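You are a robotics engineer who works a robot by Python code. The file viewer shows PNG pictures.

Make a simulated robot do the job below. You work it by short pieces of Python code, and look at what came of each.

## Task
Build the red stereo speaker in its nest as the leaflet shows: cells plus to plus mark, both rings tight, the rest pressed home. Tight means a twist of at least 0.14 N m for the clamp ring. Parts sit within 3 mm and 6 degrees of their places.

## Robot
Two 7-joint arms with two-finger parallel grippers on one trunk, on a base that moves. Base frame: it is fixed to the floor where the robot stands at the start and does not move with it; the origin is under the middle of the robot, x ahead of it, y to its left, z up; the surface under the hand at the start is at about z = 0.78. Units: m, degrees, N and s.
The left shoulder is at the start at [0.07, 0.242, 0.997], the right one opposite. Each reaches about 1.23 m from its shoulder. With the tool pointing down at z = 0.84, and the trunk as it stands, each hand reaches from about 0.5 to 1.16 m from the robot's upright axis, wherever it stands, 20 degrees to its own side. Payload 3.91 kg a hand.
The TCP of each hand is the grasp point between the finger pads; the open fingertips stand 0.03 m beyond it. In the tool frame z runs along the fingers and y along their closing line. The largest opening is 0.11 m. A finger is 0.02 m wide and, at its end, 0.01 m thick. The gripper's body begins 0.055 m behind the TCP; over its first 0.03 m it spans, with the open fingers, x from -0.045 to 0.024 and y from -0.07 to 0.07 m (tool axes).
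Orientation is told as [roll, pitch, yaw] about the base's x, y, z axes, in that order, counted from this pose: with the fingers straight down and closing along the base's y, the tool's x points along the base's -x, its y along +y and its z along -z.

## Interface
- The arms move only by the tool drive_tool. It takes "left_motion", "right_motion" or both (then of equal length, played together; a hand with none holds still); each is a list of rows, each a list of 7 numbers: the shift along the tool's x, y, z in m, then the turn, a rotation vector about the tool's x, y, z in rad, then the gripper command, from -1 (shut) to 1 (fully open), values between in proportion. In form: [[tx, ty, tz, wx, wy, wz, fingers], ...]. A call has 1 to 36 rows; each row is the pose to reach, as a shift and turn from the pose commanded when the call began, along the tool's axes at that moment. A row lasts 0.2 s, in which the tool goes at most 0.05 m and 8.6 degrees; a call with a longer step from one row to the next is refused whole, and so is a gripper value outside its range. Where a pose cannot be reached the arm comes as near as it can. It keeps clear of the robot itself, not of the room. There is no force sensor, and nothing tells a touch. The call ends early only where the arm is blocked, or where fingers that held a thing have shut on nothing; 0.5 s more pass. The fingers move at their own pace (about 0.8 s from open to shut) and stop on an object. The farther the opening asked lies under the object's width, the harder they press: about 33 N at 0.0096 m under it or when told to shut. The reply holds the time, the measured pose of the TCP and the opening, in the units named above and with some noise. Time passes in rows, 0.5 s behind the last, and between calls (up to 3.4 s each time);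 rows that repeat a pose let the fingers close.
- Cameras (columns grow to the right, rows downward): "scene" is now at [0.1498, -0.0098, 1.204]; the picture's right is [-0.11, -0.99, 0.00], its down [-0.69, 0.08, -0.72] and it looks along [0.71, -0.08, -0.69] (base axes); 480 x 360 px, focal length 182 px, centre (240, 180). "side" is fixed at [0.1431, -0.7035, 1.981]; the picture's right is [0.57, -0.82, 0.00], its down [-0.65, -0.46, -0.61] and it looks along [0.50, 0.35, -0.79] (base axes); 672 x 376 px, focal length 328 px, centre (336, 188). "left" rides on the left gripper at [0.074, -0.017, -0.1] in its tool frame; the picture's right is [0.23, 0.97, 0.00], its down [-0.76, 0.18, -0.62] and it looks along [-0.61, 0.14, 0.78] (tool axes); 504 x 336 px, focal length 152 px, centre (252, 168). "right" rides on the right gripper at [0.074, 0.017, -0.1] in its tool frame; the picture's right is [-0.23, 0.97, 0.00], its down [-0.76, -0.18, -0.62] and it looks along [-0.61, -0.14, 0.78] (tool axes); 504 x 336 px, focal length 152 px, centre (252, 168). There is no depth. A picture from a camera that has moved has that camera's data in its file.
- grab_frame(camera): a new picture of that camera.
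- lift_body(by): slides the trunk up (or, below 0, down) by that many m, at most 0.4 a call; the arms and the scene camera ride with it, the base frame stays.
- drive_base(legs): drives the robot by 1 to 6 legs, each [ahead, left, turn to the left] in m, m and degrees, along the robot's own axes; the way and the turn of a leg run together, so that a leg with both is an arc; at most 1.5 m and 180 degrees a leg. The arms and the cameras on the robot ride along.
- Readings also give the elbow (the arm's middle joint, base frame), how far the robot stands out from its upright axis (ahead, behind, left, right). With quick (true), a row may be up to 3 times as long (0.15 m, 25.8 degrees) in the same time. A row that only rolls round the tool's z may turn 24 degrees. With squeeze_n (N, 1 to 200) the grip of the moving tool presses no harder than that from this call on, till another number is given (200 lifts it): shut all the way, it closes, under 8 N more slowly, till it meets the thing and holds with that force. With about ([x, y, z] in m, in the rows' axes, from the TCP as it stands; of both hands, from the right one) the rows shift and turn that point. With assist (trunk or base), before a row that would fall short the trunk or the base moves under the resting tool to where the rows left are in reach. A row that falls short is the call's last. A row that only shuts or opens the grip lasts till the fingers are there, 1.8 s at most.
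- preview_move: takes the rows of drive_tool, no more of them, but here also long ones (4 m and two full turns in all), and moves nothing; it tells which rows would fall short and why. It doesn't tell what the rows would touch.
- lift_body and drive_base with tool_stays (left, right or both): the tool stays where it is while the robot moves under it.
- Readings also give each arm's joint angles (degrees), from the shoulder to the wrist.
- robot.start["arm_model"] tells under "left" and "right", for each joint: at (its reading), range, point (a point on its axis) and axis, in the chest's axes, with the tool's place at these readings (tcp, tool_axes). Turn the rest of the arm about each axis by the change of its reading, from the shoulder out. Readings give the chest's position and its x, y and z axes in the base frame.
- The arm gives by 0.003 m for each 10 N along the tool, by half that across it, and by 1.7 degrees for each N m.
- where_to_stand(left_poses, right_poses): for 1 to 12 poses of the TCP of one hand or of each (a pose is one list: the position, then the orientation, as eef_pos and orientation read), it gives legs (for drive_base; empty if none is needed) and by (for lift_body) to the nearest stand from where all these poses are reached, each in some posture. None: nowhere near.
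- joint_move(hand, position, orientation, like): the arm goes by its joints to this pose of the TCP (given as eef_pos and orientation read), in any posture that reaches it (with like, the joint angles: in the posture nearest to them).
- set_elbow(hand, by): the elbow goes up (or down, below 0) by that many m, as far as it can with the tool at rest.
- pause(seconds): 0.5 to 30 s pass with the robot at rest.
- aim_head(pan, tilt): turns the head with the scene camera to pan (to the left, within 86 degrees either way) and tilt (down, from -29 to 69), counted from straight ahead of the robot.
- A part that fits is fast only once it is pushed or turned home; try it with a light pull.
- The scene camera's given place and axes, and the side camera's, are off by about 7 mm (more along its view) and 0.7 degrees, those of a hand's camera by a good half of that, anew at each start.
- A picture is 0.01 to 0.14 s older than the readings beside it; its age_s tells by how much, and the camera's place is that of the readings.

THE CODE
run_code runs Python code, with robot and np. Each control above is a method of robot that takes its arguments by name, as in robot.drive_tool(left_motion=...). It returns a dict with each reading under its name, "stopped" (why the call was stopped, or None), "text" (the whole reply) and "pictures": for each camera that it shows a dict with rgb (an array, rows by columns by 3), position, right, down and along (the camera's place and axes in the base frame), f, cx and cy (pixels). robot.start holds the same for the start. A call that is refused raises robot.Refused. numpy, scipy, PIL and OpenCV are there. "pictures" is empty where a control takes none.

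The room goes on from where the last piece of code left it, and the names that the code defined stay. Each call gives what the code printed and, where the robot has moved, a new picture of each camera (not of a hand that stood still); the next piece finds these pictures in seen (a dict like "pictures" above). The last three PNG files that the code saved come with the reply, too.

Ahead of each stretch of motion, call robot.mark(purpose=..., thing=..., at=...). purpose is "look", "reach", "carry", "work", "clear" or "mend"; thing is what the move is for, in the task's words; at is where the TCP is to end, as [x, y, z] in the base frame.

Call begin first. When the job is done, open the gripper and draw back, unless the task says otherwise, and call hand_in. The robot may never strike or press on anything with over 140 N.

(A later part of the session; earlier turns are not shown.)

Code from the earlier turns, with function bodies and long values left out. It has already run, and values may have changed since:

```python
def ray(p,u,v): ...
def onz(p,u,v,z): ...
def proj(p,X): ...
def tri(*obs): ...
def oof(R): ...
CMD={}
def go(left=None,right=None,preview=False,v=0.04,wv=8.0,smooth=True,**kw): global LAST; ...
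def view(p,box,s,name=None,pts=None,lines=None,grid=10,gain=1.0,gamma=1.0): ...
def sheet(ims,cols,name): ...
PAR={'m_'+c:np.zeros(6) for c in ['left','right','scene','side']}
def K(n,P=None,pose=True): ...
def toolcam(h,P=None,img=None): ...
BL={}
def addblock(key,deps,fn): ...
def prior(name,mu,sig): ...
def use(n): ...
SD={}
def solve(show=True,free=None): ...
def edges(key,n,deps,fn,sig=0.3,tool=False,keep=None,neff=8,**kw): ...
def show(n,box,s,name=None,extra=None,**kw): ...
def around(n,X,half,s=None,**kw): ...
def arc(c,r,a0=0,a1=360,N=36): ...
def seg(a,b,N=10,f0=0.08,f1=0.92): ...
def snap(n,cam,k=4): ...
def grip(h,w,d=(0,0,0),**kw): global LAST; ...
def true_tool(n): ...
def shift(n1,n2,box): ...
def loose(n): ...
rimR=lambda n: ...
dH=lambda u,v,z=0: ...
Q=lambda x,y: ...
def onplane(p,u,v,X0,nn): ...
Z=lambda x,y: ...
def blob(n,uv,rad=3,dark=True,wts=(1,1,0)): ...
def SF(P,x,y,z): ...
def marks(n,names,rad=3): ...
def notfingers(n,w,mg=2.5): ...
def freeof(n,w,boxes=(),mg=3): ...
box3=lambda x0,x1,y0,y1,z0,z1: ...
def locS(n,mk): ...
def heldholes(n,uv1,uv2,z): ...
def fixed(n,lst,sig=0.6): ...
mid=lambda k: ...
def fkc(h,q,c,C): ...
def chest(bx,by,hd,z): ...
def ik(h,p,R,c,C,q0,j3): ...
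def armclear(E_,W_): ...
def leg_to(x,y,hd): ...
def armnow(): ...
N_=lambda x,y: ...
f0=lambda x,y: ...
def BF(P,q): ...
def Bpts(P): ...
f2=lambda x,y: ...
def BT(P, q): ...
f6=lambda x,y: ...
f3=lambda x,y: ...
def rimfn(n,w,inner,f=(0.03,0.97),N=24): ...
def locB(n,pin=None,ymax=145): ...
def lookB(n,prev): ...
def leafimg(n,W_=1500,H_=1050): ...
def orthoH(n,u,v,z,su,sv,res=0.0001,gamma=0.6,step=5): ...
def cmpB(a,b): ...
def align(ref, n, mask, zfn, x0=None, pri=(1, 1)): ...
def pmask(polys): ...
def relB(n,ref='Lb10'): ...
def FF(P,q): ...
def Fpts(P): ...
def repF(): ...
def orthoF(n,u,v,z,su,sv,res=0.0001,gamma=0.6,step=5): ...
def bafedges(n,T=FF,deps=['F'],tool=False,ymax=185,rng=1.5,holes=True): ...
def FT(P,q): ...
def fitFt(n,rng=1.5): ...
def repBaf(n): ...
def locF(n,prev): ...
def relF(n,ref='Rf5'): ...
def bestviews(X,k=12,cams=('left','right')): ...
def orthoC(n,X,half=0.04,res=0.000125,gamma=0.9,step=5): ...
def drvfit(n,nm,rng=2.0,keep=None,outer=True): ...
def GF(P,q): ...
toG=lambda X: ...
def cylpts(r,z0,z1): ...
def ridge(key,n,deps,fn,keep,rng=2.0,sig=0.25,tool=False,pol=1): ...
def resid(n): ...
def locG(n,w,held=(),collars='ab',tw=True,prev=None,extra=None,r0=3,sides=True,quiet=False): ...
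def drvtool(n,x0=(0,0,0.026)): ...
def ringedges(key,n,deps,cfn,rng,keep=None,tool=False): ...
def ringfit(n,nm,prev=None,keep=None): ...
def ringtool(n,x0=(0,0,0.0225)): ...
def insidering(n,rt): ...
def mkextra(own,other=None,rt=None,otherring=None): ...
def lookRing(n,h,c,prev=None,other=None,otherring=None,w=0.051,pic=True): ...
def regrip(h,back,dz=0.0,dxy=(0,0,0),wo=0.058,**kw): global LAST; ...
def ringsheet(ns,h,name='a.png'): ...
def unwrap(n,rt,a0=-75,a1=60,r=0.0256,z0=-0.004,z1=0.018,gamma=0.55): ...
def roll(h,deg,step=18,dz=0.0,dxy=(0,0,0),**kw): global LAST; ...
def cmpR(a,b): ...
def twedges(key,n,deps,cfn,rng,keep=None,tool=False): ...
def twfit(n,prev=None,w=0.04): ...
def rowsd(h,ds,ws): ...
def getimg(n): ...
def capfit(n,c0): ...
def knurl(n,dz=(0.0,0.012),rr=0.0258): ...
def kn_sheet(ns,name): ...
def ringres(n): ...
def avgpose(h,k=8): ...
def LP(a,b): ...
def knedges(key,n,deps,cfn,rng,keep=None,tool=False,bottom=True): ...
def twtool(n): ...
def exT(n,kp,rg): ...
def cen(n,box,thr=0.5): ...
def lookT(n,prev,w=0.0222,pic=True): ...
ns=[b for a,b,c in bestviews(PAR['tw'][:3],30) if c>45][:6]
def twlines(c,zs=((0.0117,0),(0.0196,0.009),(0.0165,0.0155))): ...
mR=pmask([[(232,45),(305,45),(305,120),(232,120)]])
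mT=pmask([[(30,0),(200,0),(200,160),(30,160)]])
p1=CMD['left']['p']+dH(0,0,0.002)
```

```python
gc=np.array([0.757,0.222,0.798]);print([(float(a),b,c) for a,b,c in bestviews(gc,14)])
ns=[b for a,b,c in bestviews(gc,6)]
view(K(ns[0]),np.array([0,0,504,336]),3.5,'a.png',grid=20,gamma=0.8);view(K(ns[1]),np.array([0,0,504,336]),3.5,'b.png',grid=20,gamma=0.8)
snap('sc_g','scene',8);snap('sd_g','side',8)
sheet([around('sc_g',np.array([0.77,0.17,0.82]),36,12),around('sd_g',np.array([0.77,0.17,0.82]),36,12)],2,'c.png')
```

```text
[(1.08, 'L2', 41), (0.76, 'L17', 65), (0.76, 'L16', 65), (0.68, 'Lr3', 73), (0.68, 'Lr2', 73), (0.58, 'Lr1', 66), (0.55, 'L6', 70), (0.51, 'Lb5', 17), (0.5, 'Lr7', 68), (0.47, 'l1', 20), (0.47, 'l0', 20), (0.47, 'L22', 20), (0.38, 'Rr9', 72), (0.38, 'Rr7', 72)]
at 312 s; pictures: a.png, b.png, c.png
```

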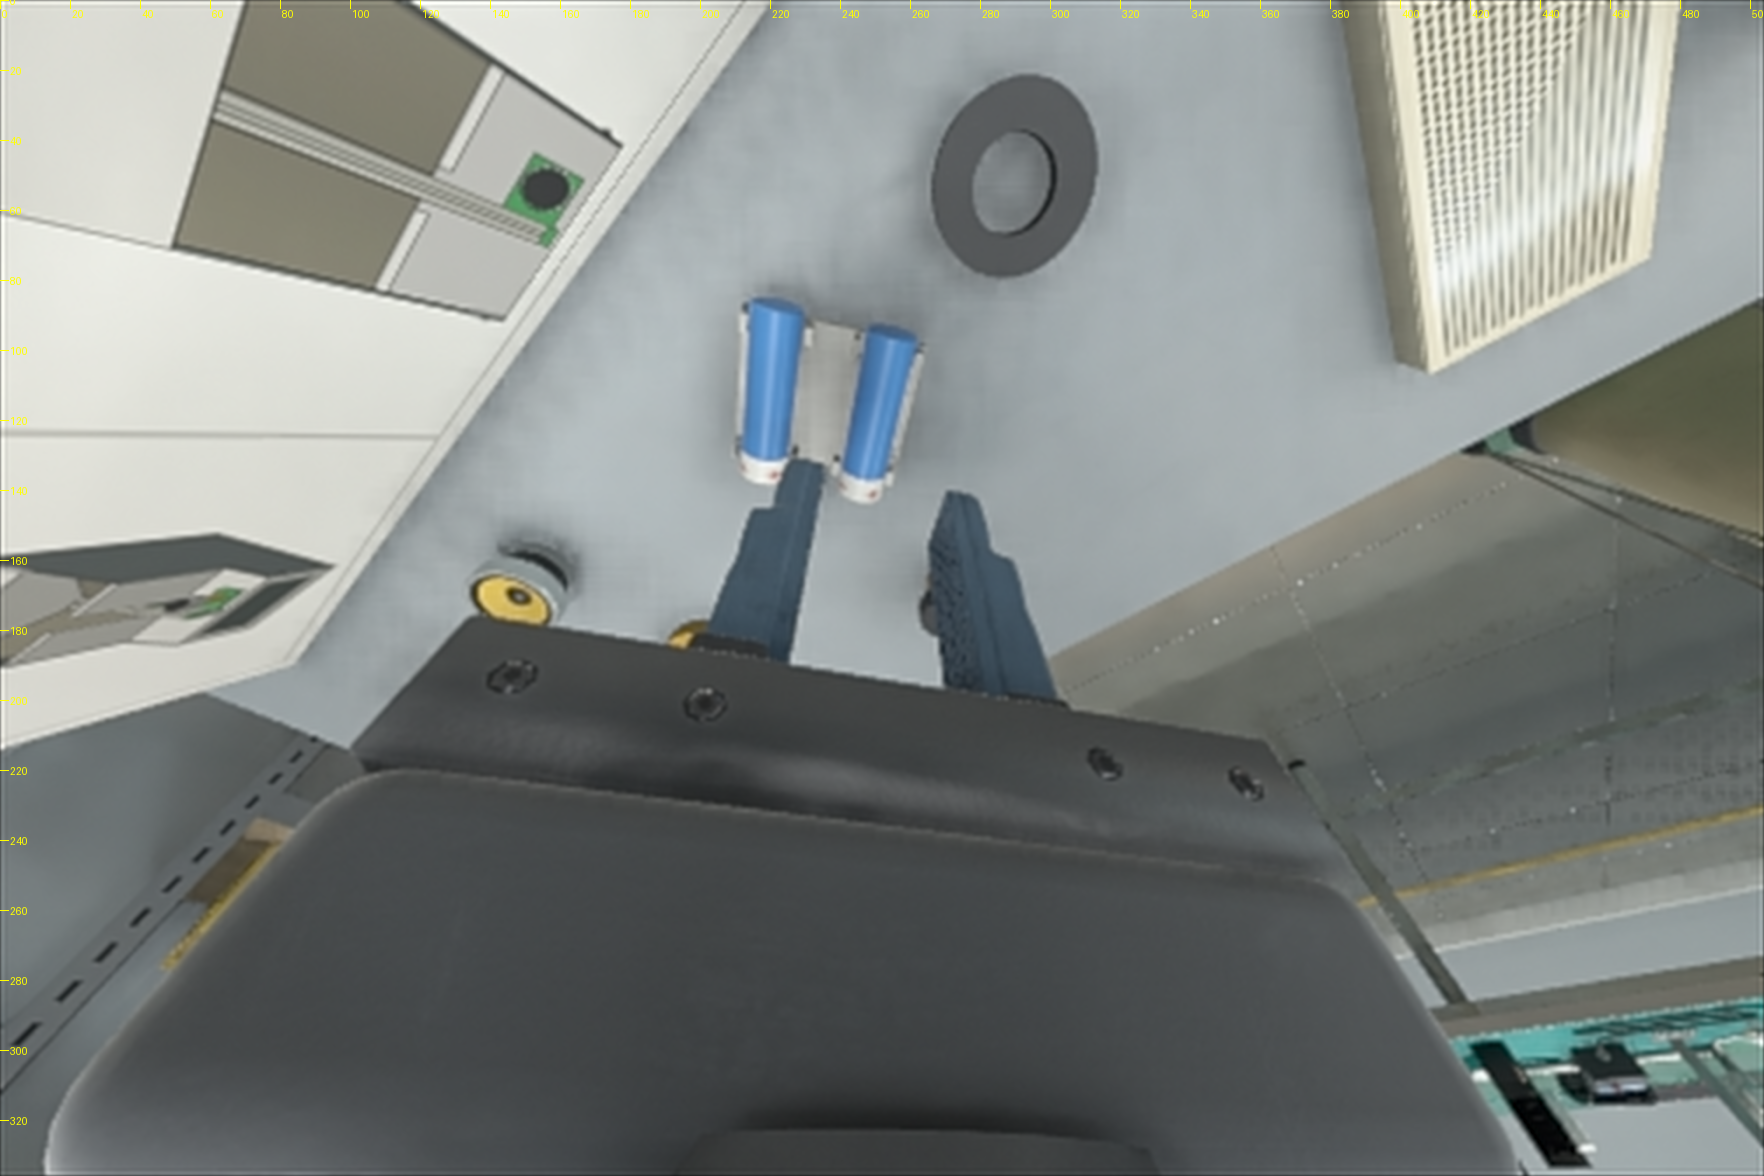

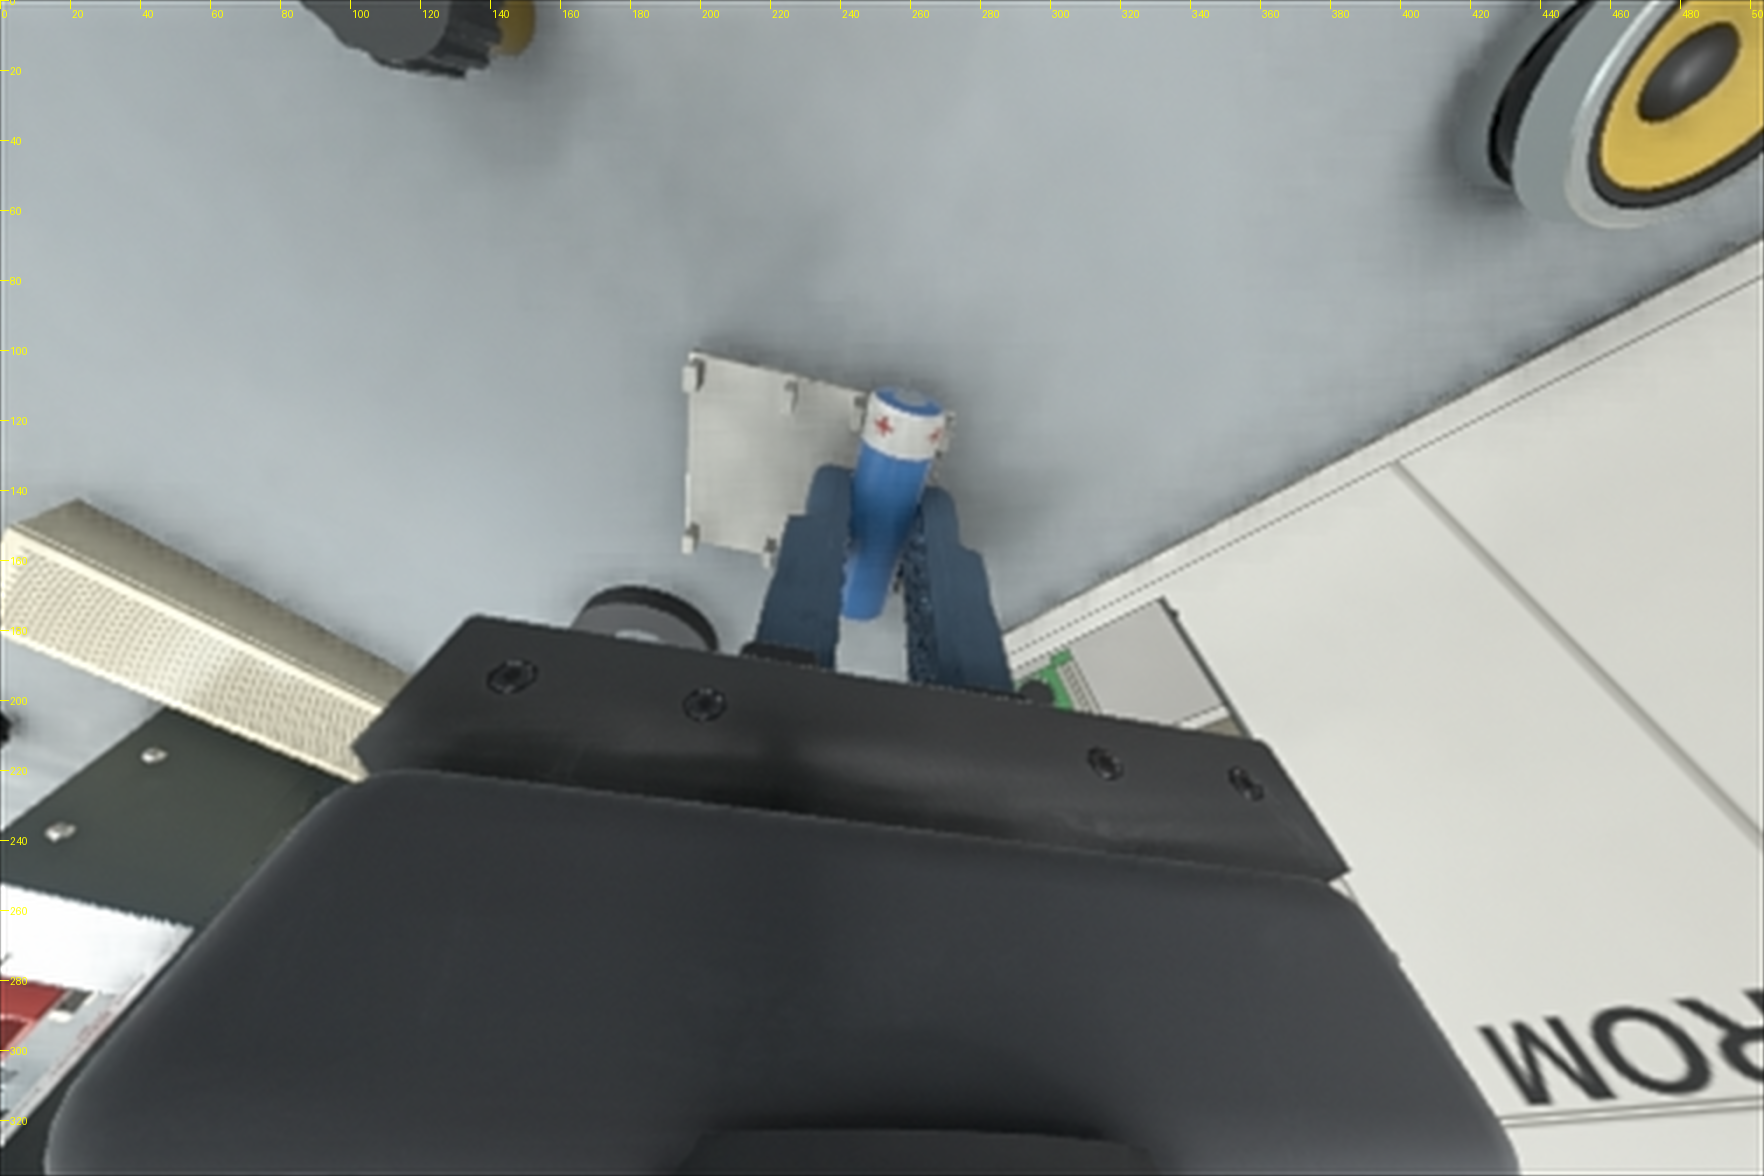

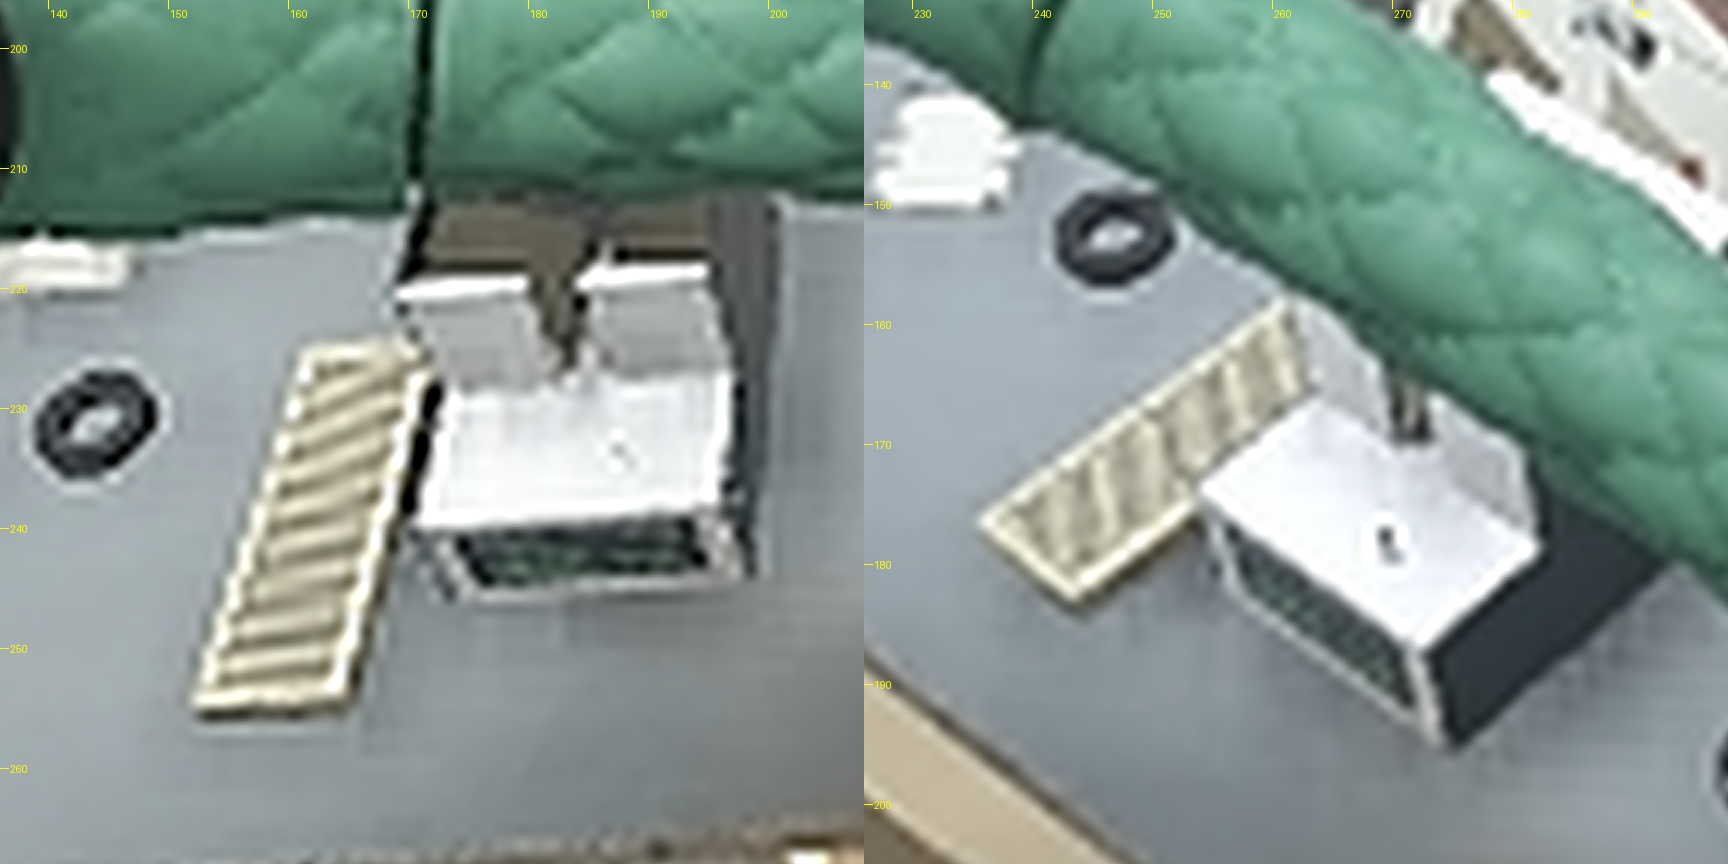

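```python
for nm,a,b in [('wall top L',(169,220.3),(261,154)),('deck FL',(170.3,240),(254,173.5)),('deck BL',(172.3,228.7),(263.6,166)),('roof FL',(172,208),(271.5,146)),('roof BL',(173,200),(280,138.5)),('roof BR',(198,199),(299.3,152.5)),('base FR',(199,244),(275,195.3))]:
    print(nm,tri((K('sc_k'),*a),(K('sd_k'),*b)))
print('base BR',onz(K('sd_k'),302,172.5,0.7814))
sheet([around(n,np.array([0.77,0.19,0.80]),70,6,gamma=0.8) for n in ['Lb5','L22','l1','Lt1']],2,'a.png')
sheet([around(n,np.array([0.76,0.21,0.80]),70,6,gamma=0.8) for n in ['Lr3','Lr1','Lr7','Lt3']],2,'b.png')
```

```text
wall top L (array([0.7794, 0.1638, 0.9168]), array([0.0009, 0.0009]))
deck FL (array([0.7186, 0.171 , 0.8359]), array([0.0005, 0.0005]))
deck BL (array([0.781 , 0.1685, 0.8349]), array([0.0017, 0.0017]))
roof FL (array([0.8407, 0.1525, 0.9287]), array([0.0028, 0.0028]))
roof BL (array([0.9026, 0.1569, 0.9225]), array([0.0013, 0.0013]))
roof BR (array([0.8801, 0.0215, 0.9305]), array([0.0028, 0.0028]))
base FR (array([0.702 , 0.0372, 0.7885]), array([0.0007, 0.0007]))
base BR [0.8842 0.0265 0.7814]
at 312 s; pictures: a.png, b.png
```

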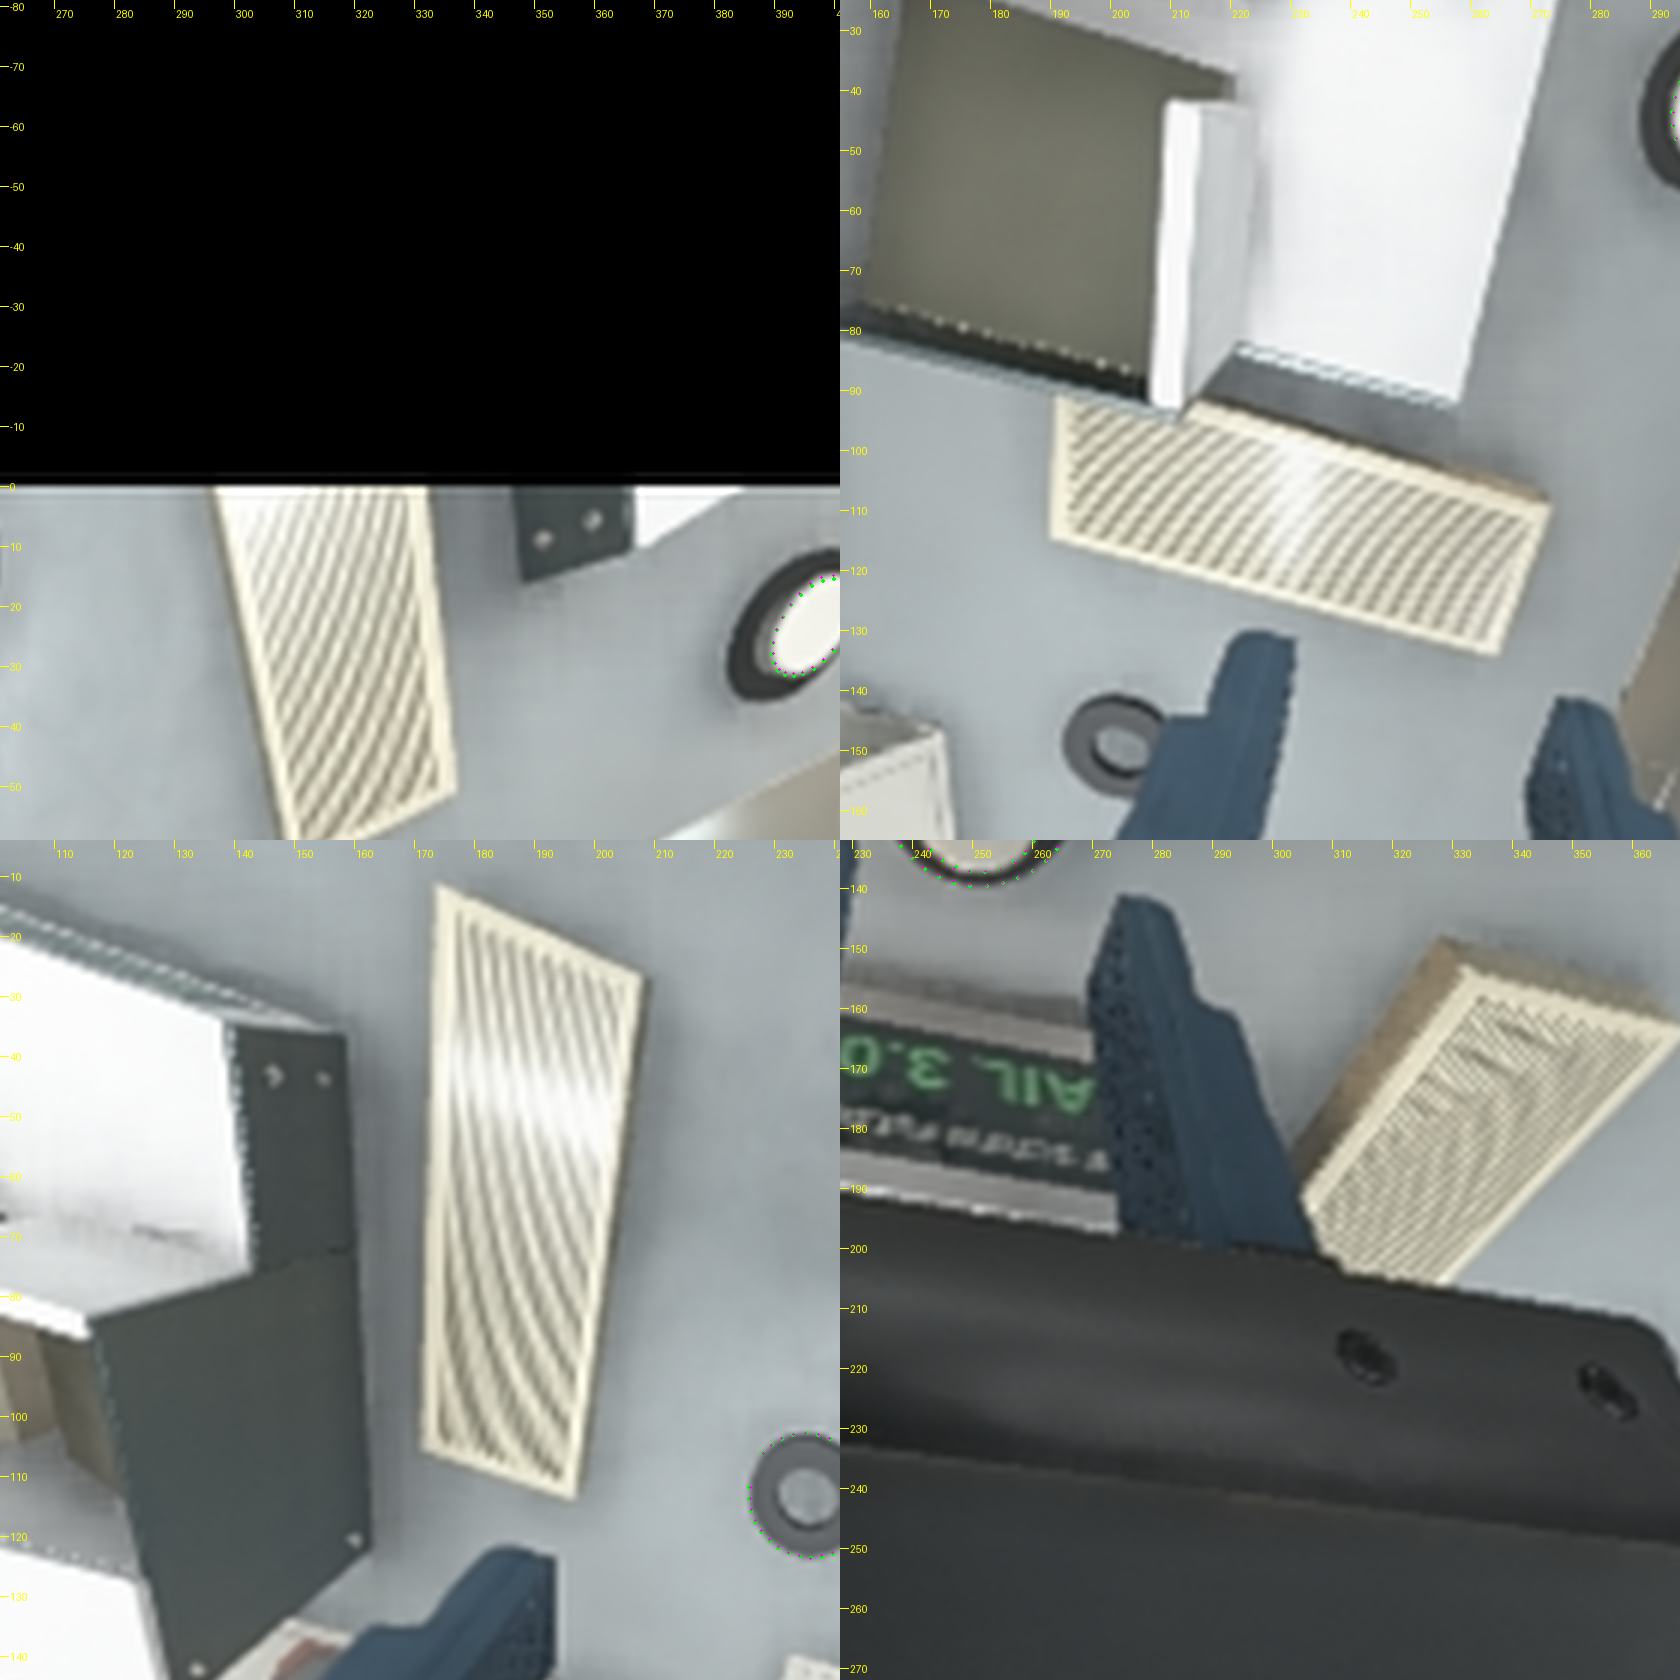

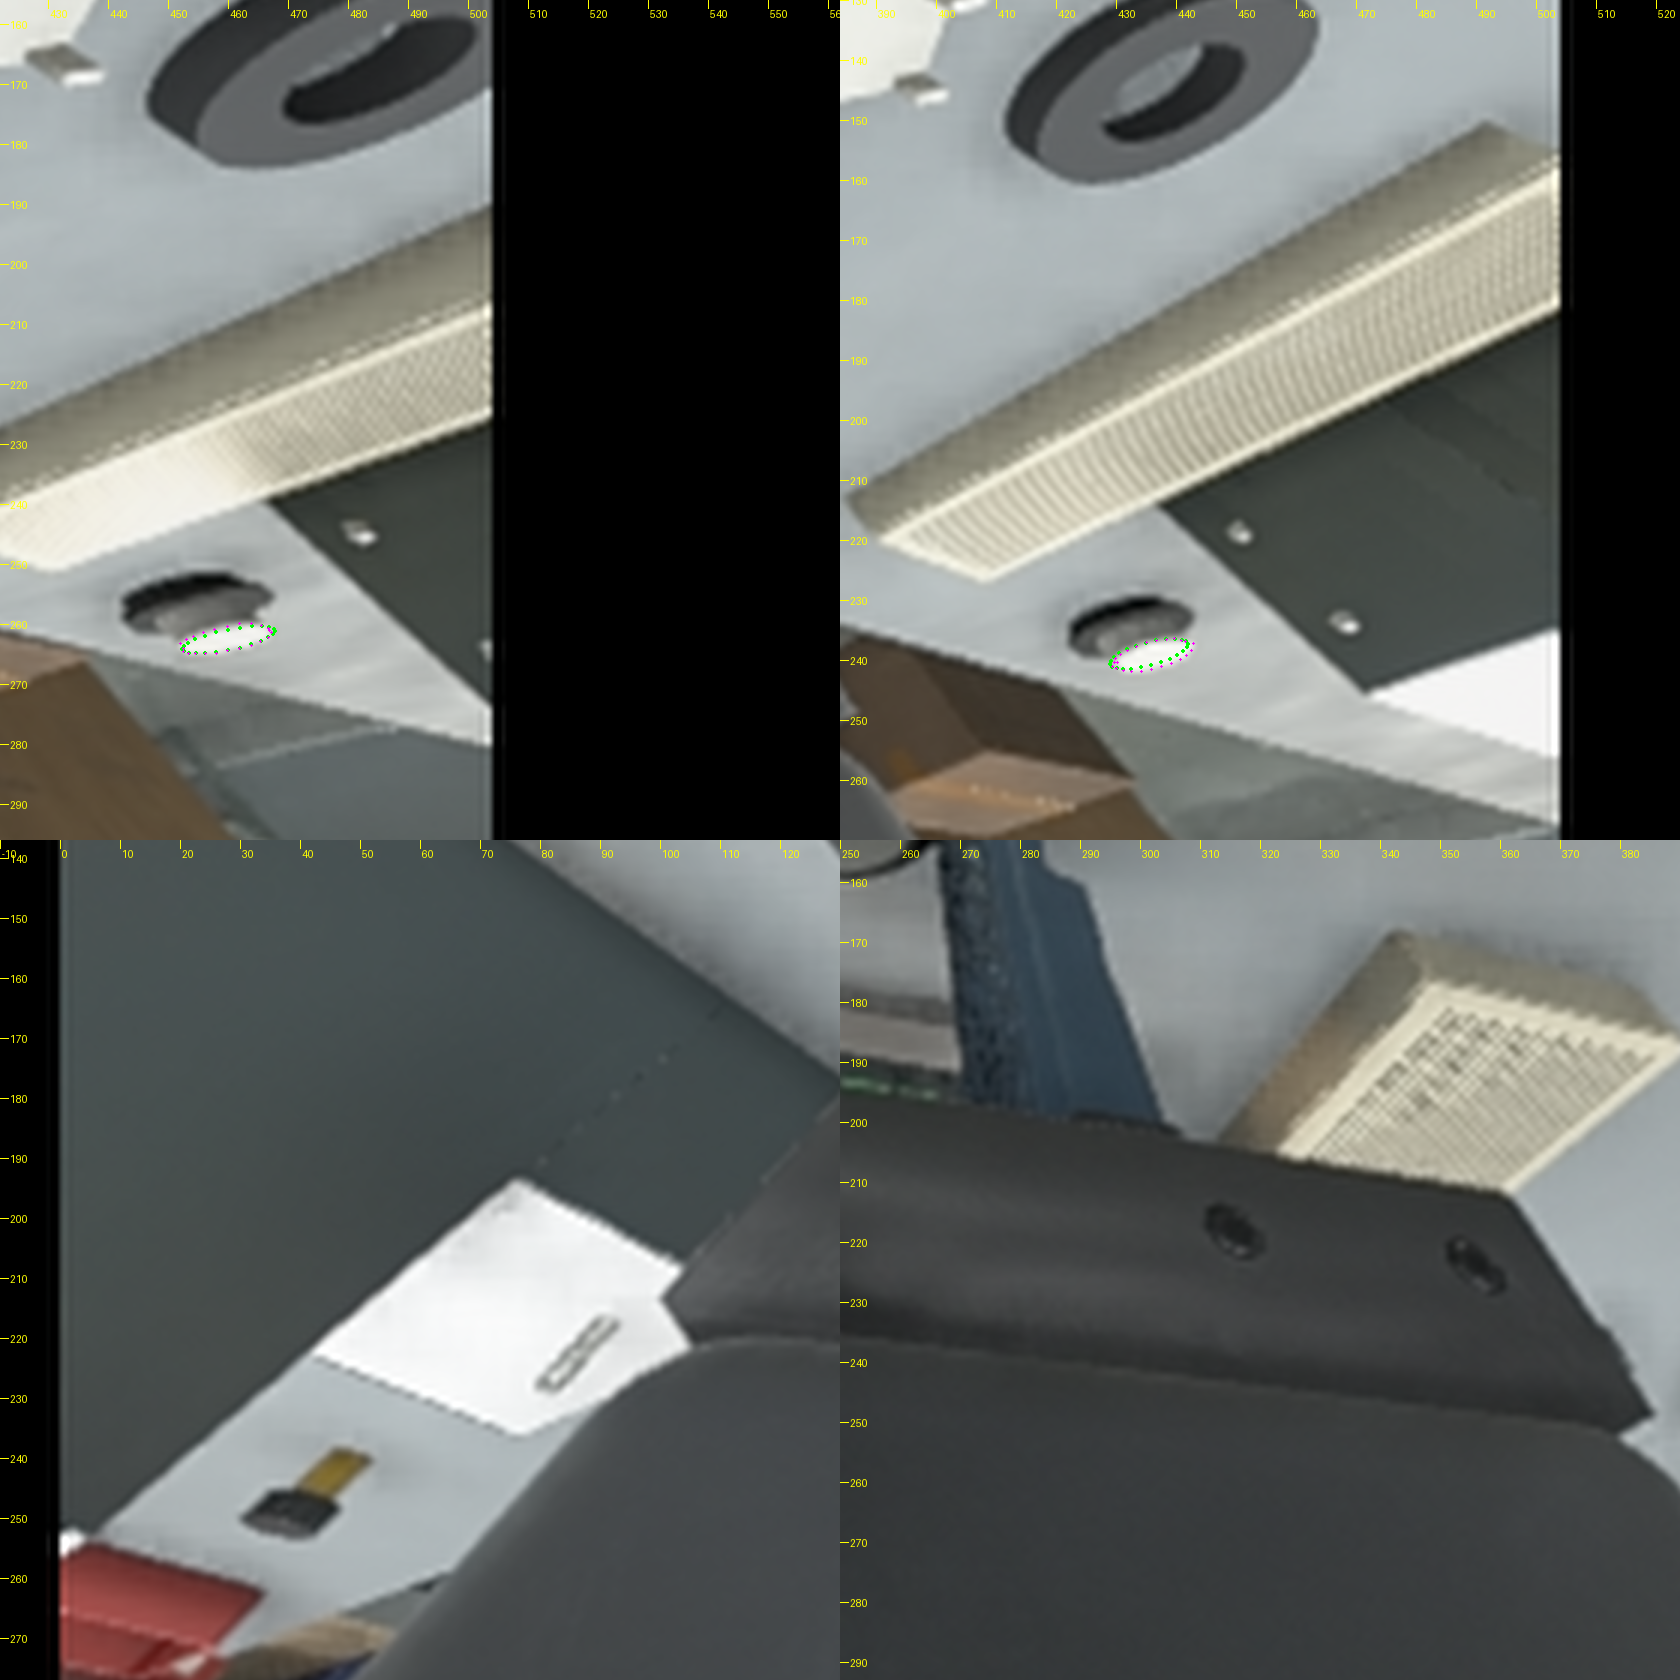

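```python
PAR['Q']=np.array([0.7574,0.2219,0.798,np.radians(-7)]);PAR['Qd']=np.array([0.085,0.030]);prior('Q',PAR['Q'],[.005,.005,.003,.02]);prior('Qd',PAR['Qd'],[.003,.002])
def QF(P,X):
    q=P['Q'];c,s=np.cos(q[3]),np.sin(q[3]);return np.asarray(X,float)@np.array([[c,s,0],[-s,c,0],[0,0,1]])+q[:3]
def toQ(X):
    q=PAR['Q'];c,s=np.cos(q[3]),np.sin(q[3]);return (np.asarray(X,float)-q[:3])@np.array([[c,s,0],[-s,c,0],[0,0,1]]).T
def qc(P,a,b,z=0): return QF(P,(a*P['Qd'][0],b*P['Qd'][1],z))
obs={'L22':{(-1,-1):(273.6,109.6),(-1,1):(264.8,134.6),(1,1):(189.8,114.8)},
'l1':{(-1,-1):(173.7,11.0),(-1,1):(208.3,26.5),(1,1):(197,114.2),(1,-1):(171.2,105.4)},
'Lb5':{(-1,-1):(337.6,51.2)},'L2':{(-1,-1):(471.7,74),(-1,1):(408.6,106.8)},'Lt1':{(-1,-1):(331.8,152.8)},'Lt3':{(-1,-1):(347.6,175.7)},
'Lr1':{(-1,1):(390.3,220),(-1,-1):(408.6,227)},'L17':{(-1,1):(2,151)}}
for n,o in obs.items():
    for ab,m in o.items(): addblock(('qc',ab,n),use(n)+['Q','Qd'],lambda P,n=n,ab=ab,m=m:(proj(K(n,P),qc(P,*ab))-m)/0.5)
for n,ab,m in [('Lr1',(-1,1),(384.6,212.7)),('Lr1',(1,1),(491.7,150.2)),('L17',(-1,1),(22.3,142.3)),('Lt3',(-1,-1),(342.5,167.8))]:
    addblock(('qb',ab,n),use(n)+['Q','Qd'],lambda P,n=n,ab=ab,m=m:(proj(K(n,P),qc(P,*ab,0.7814-P['Q'][2]))-m)/0.7)
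solve(False,free=['Q','Qd']+['e_'+n for n in obs]);print(PAR['Q'],np.degrees(PAR['Q'][3]),PAR['Qd'],SD['Q'],SD['Qd'])
for k,(d,f) in BL.items():
    if k[0] in('qc','qb'): print(k,np.round(f(PAR),1),end='; ')
print()
for nm,ob in [('wall top',[('L22',211.8,95.3),('l1',116,83.7)]),('deck BL',[('L22',220.5,84.2),('l1',142.7,75.8)]),('deck FL',[('L22',258.3,93.5),('l1',140.3,34.5),('Lr1',471.3,245.6),('Lb5',366.8,10.3)]),('base FL',[('l1',158.5,36.5),('Lb5',347.7,16)]),('screw',[('l1',146.7,43.2),('Lr1',468.5,233.8),('Lb5',360,5.5),('L17',17,237.5)])]:
    X,e=tri(*[(K(n),u,v) for n,u,v in ob]);print(nm,X,np.round(e*1000,1),np.round(toQ(X)*1000,1))
for uv in [(158.5,36.5),(160.6,72),(162.8,122)]: print(np.round(toQ(onz(K('l1'),*uv,0.7814))*1000,1))
tc=toolcam('left')
for uv in [(137,176),(361,211),(101,213),(385,248)]:
    o,d=ray(tc,*uv);print(uv,'on x=.024',np.round((o+d*(0.024-o[0])/d[0])*1000,1))
```

```text
[ 0.7569  0.2216  0.7971 -0.1093] -6.264616591738716 [0.0848 0.0301] [0.0003 0.0003 0.0003 0.0035] [0.0003 0.0002]
('qc', (-1, -1), 'L22') [-0.8 -0.6]; ('qc', (-1, 1), 'L22') [-1.5 -0.6]; ('qc', (1, 1), 'L22') [ 0.2 -0.5]; ('qc', (-1, -1), 'l1') [ 0.1 -0.5]; ('qc', (-1, 1), 'l1') [-0.6 -0.1]; ('qc', (1, 1), 'l1') [-0.5 -1.4]; ('qc', (1, -1), 'l1') [ 0.4 -0.7]; ('qc', (-1, -1), 'Lb5') [-0.4 -1.7]; ('qc', (-1, -1), 'L2') [0.2 0.1]; ('qc', (-1, 1), 'L2') [0.1 1.5]; ('qc', (-1, -1), 'Lt1') [-0.1  2.2]; ('qc', (-1, -1), 'Lt3') [1.  0.8]; ('qc', (-1, 1), 'Lr1') [-0.9 -0.1]; ('qc', (-1, -1), 'Lr1') [-0.1 -0.4]; ('qc', (-1, 1), 'L17') [ 0.4 -1.1]; ('qb', (-1, 1), 'Lr1') [-0.2  0.7]; ('qb', (1, 1), 'Lr1') [ 1.2 -0.1]; ('qb', (-1, 1), 'L17') [-1.4  0.3]; ('qb', (-1, -1), 'Lt3') [-1.1 -0.6]; 
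wall top [0.7728 0.1598 0.9239] [0.9 0.9] [ 22.6 -59.7 126.8]
deck BL [0.7727 0.1602 0.8539] [0.1 0.1] [ 22.4 -59.3  56.8]
deck FL [0.7118 0.1644 0.8486] [1.5 1.1 0.2 1.1] [-38.6 -61.7  51.6]
base FL [0.713  0.1647 0.7844] [0.6 0.6] [-37.4 -61.3 -12.7]
screw [0.7232 0.1653 0.8332] [0.5 0.2 0.5 0.1] [-27.4 -59.7  36.1]
[-37.1 -63.3 -15.7]
[ 25.3 -60.5 -15.7]
[145.9 -56.9 -15.7]
(137, 176) on x=.024 [ 24.  -53.2 -57.3]
(361, 211) on x=.024 [ 24.   53.2 -56.5]
(101, 213) on x=.024 [ 24.  -54.1 -75.1]
(385, 248) on x=.024 [ 24.   53.1 -74.9]
at 312 s; pictures: none, as the robot has not moved
```

```python
p1=CMD['left']['p']+dH(0,0,-0.0065)
robot.mark(purpose='work',thing='tweeter',at=[float(x) for x in p1])
r=go(left=[dict(p=p1,t=2)],smooth=0.5)
snap('Rp6','right',8)
for a,b in [('Rp2','Rp6')]: print('boss',shift(a,b,(102,210,116,222)),'ring',shift(a,b,(85,185,115,203)),'shaft',shift(a,b,(68,152,90,168)),'nest',shift(a,b,(88,86,116,110)),'rail',shift(a,b,(20,135,50,165)))
yq=180+np.degrees(PAR['Q'][3]);pQ=QF(PAR,(-0.006,0.003,0.043))
WL=[dict(d=(0,0,0.025),t=1.2),dict(p=(0.70,-0.20,0.94),yaw=96,w=0.05),dict(p=(0.708,-0.02,0.978),yaw=132,w=0.072),dict(p=(0.725,0.19,0.975),yaw=170),dict(p=QF(PAR,(-0.018,0.008,0.135)),yaw=yq),dict(p=pQ,v=0.03)]
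X=go(left=WL,preview=True);print(np.round(X['left'][:,[0,1,2,3,6]],3))
```

```text
left tcp [ 0.6975 -0.2534  0.8781] err mm [-0.1  0.2  3.3] read err [ 1.2 -1.3  2.4] rot err [-0.06 -0.01  0.21] yaw 86.1 w 0.0223 
   q [65.2, 13.3, -102.9, 91.9, -116.1, 73.3, -7.1] elbow [0.6298, 0.2214, 1.2302] t 312.9
boss (-0.18, -0.26, 0.98) ring (-0.43, -0.2, 0.99) shaft (-0.8, -0.2, 0.99) nest (-0.0, -0.16, 0.98) rail (-0.18, -0.19, 0.98)
20 rows: every row is in reach
[[  0.698  -0.254   0.88   86.1     0.   ]
 [  0.698  -0.249   0.895  86.973   0.004]
 [  0.699  -0.23    0.917  90.44    0.022]
 [  0.7    -0.198   0.936  96.496   0.043]
 [  0.702  -0.162   0.948 103.575   0.055]
 [  0.703  -0.124   0.956 111.151   0.059]
 [  0.705  -0.086   0.964 118.731   0.064]
 [  0.707  -0.048   0.972 126.295   0.068]
 [  0.709  -0.01    0.976 133.648   0.071]
 [  0.712   0.028   0.977 140.734   0.072]
 [  0.715   0.067   0.977 147.726   0.072]
 [  0.718   0.106   0.976 154.718   0.072]
 [  0.721   0.144   0.976 161.709   0.072]
 [  0.726   0.181   0.97  167.84    0.072]
 [  0.733   0.21    0.953 171.788   0.072]
 [  0.74    0.226   0.925 173.338   0.072]
 [  0.744   0.229   0.897 173.735   0.072]
 [  0.748   0.227   0.868 173.735   0.072]
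 [  0.75    0.226   0.847 173.735   0.072]
 [  0.751   0.225   0.84  173.735   0.072]]
at 313 s; pictures: scene, side
```

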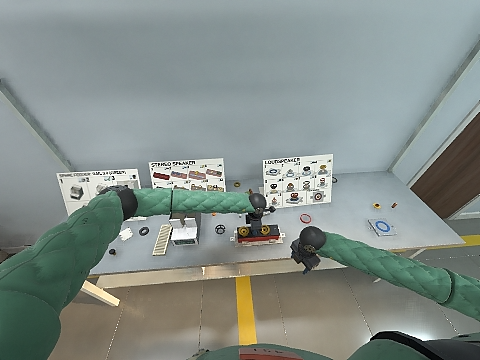

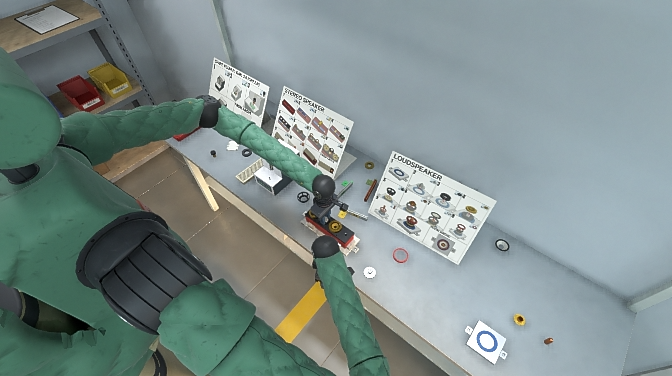

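```python
robot.mark(purpose='clear',thing='tweeter',at=[float(x) for x in CMD['left']['p']+[0,0,0.03]])
grip('left',0.036,d=(0,0,0.003))
pQ=QF(PAR,(-0.007,0.004,0.066))
WL=[dict(d=(0,0,0.022),t=1.2),dict(p=(0.70,-0.20,0.94),yaw=96,w=0.05),dict(p=(0.708,-0.02,0.978),yaw=132,w=0.072),dict(p=(0.725,0.19,0.975),yaw=170),dict(p=QF(PAR,(-0.018,0.008,0.135)),yaw=yq),dict(p=pQ,v=0.03)]
robot.mark(purpose='reach',thing='grille',at=[float(x) for x in pQ])
r=go(left=WL)
snap('Lg1','left',8);snap('Rp7','right',8)
def qedges(key,n,deps,F,rg,kp,tool=False):
    s=-1 if tool else 1
    for i,(a,b) in enumerate([((1,-1),(1,1)),((1,1),(-1,1)),((-1,1),(-1,-1)),((-1,-1),(1,-1))]):
        edges(key+'_%d'%i,n,deps,lambda P,a=a,b=b,i=i:F(P,seg(np.r_[P['Qd']*a,0],np.r_[P['Qd']*b,0],30 if i%2 else 12,0.03,0.97)),wts=(.6,.4,0),pol=s,rng=rg,keep=kp,tool=tool,minc=8)
def qfit(n,w,prev=None):
    loose(n);kp=freeof(n,w,(),mg=2)
    for rg in (4,2.5,1.5,1.2): qedges('Q',n,['Q','Qd'],QF,rg,kp);solve(False,free=['e_'+n])
    t,R=true_tool(n);print(n,'e',np.round(PAR['e_'+n][:3]*1000,1),'tcp Q',np.round(toQ(t)*1000,2),'true-cmd',np.round((toQ(t)-toQ(CMD['left']['p']))*1000,2),'yaw',round(oof(R)[2]-yq,2),resid(n))
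qfit('Lg1',0.072)
show('Lg1',np.array([100,0,400,230]),5,'a.png',extra=[(QF(PAR,[(-0.0386,-0.0617,0.0516),(0.0224,-0.0593,0.0568),(0.0226,-0.0597,0.1268),(0.1,-0.058,0.1268)]),1),(QF(PAR,[(-0.037,-0.063,-0.0157),(0.146,-0.057,-0.0157)]),1)])
view(K('Rp7'),np.array([30,80,170,260]),6,'b.png',gamma=0.6)
```

```text
left tcp [ 0.6983 -0.2533  0.8782] err mm [0.7 0.4 0.4] read err [ 1.6 -1.3 -0.6] rot err [0.09 0.22 0.13] yaw 86.1 w 0.0361 
   q [65.3, 13.3, -102.9, 91.9, -116.0, 73.4, -7.1] elbow [0.6285, 0.2258, 1.2316] t 313.4
left tcp [0.7511 0.2283 0.8621] err mm [ 0.7  2.  -1. ] read err [ 1.   1.7 -1.3] rot err [-0.05  0.08 -0.14] yaw 173.7 w 0.0712 
   q [57.5, 55.2, -92.3, 99.9, -115.3, 65.3, 45.8] elbow [0.4423, 0.5597, 1.2791] t 318.2
Lg1 e [-0.6 -0.3  0.1] tcp Q [-7.09  5.71 65.12] true-cmd [-0.09  1.71 -0.88] yaw -0.17 {'Q_0': (0.05, 0.24), 'Q_1': (-0.13, 0.19), 'Q_2': (0.14, 0.24), 'Q_3': (-0.15, 0.19)}
at 318 s; pictures: scene, left, side, a.png, b.png
```

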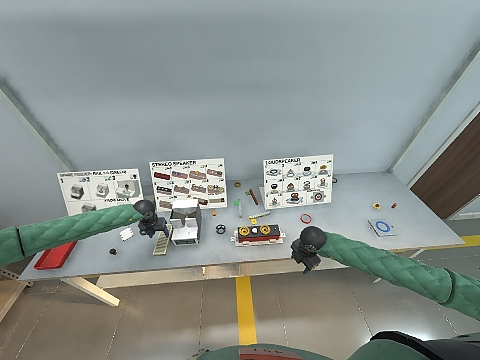

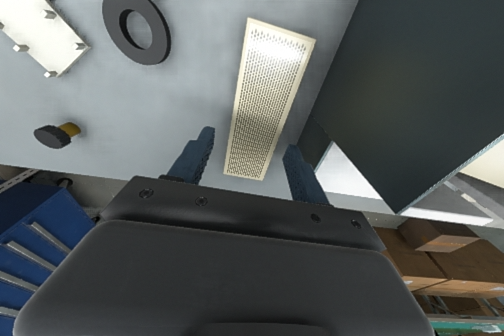

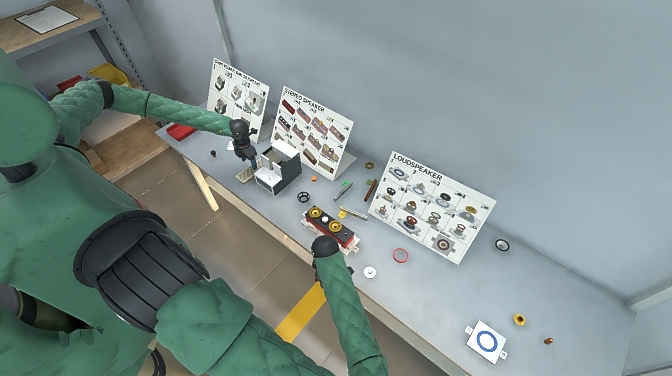

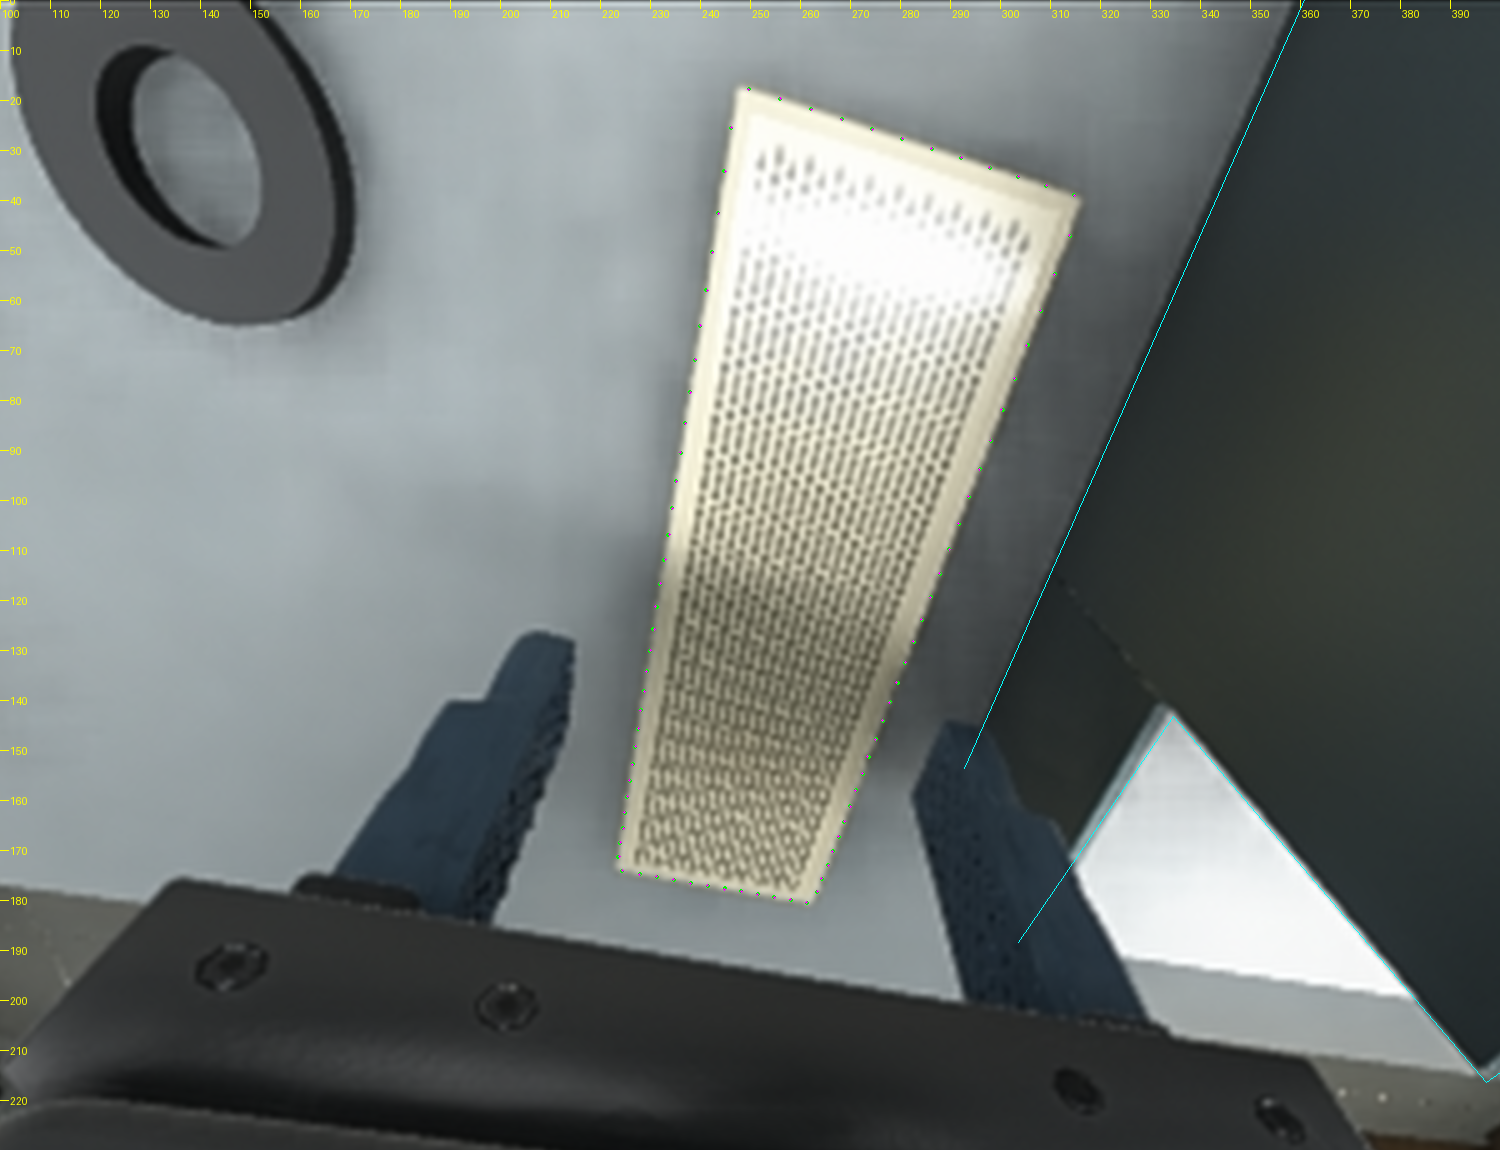

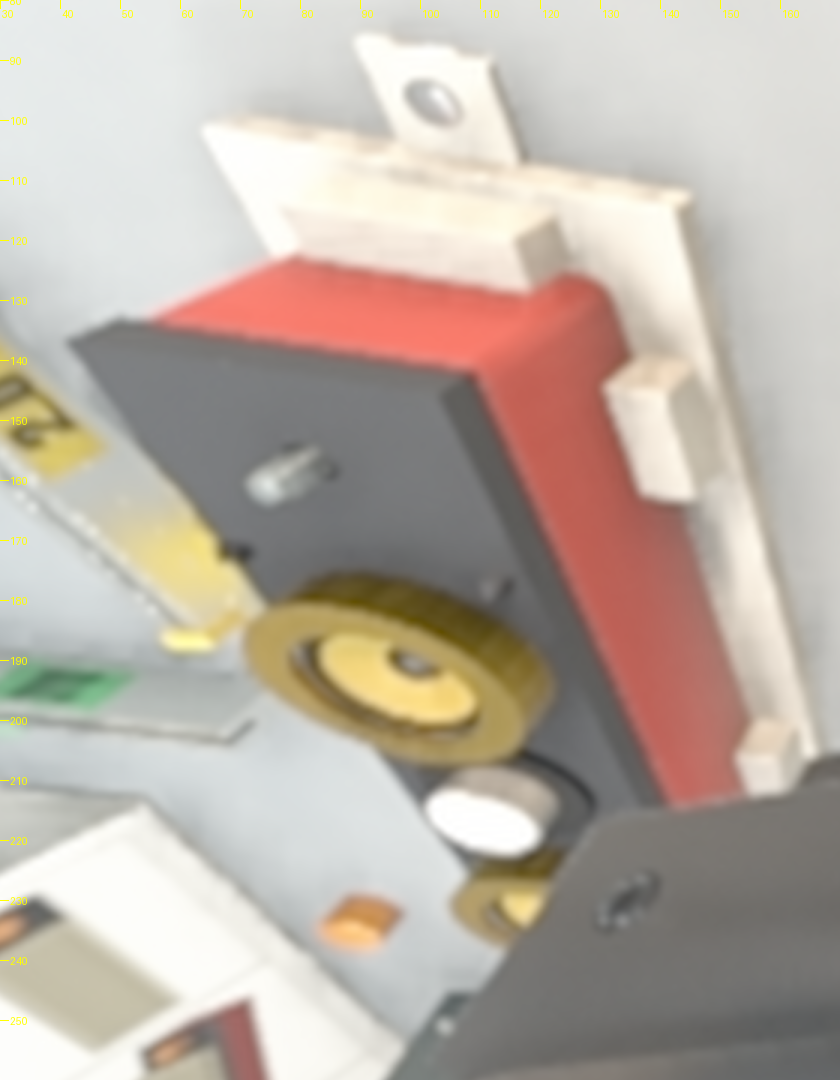

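```python
p1=QF(PAR,(-0.004,-0.0008,0.0202))
robot.mark(purpose='reach',thing='grille',at=[float(x) for x in p1])
r=go(left=[dict(p=QF(PAR,(-0.0045,0.0002,0.036)),t=2,w=0.070),dict(p=p1,t=2)],smooth=1)
snap('Lg2','left',8);qfit('Lg2',0.072)
show('Lg2',np.array([100,0,400,230]),4,'a.png')
```

```text
left tcp [0.7523 0.2222 0.8179] err mm [-0.6  1.   0.6] read err [ 1.1 -0.3 -0.1] rot err [ 0.06  0.14 -0.18] yaw 173.7 w 0.0712 
   q [55.9, 52.5, -93.9, 95.6, -116.3, 62.2, 45.7] elbow [0.454, 0.5412, 1.2586] t 319.5
Lg2 e [ 0.9 -0.1 -0.2] tcp Q [-3.73  0.15 20.53] true-cmd [0.27 0.95 0.33] yaw -0.14 {'Q_0': (-0.0, 0.24), 'Q_1': (0.03, 0.41), 'Q_3': (0.02, 0.2)}
at 320 s; pictures: scene, left, side, a.png
```

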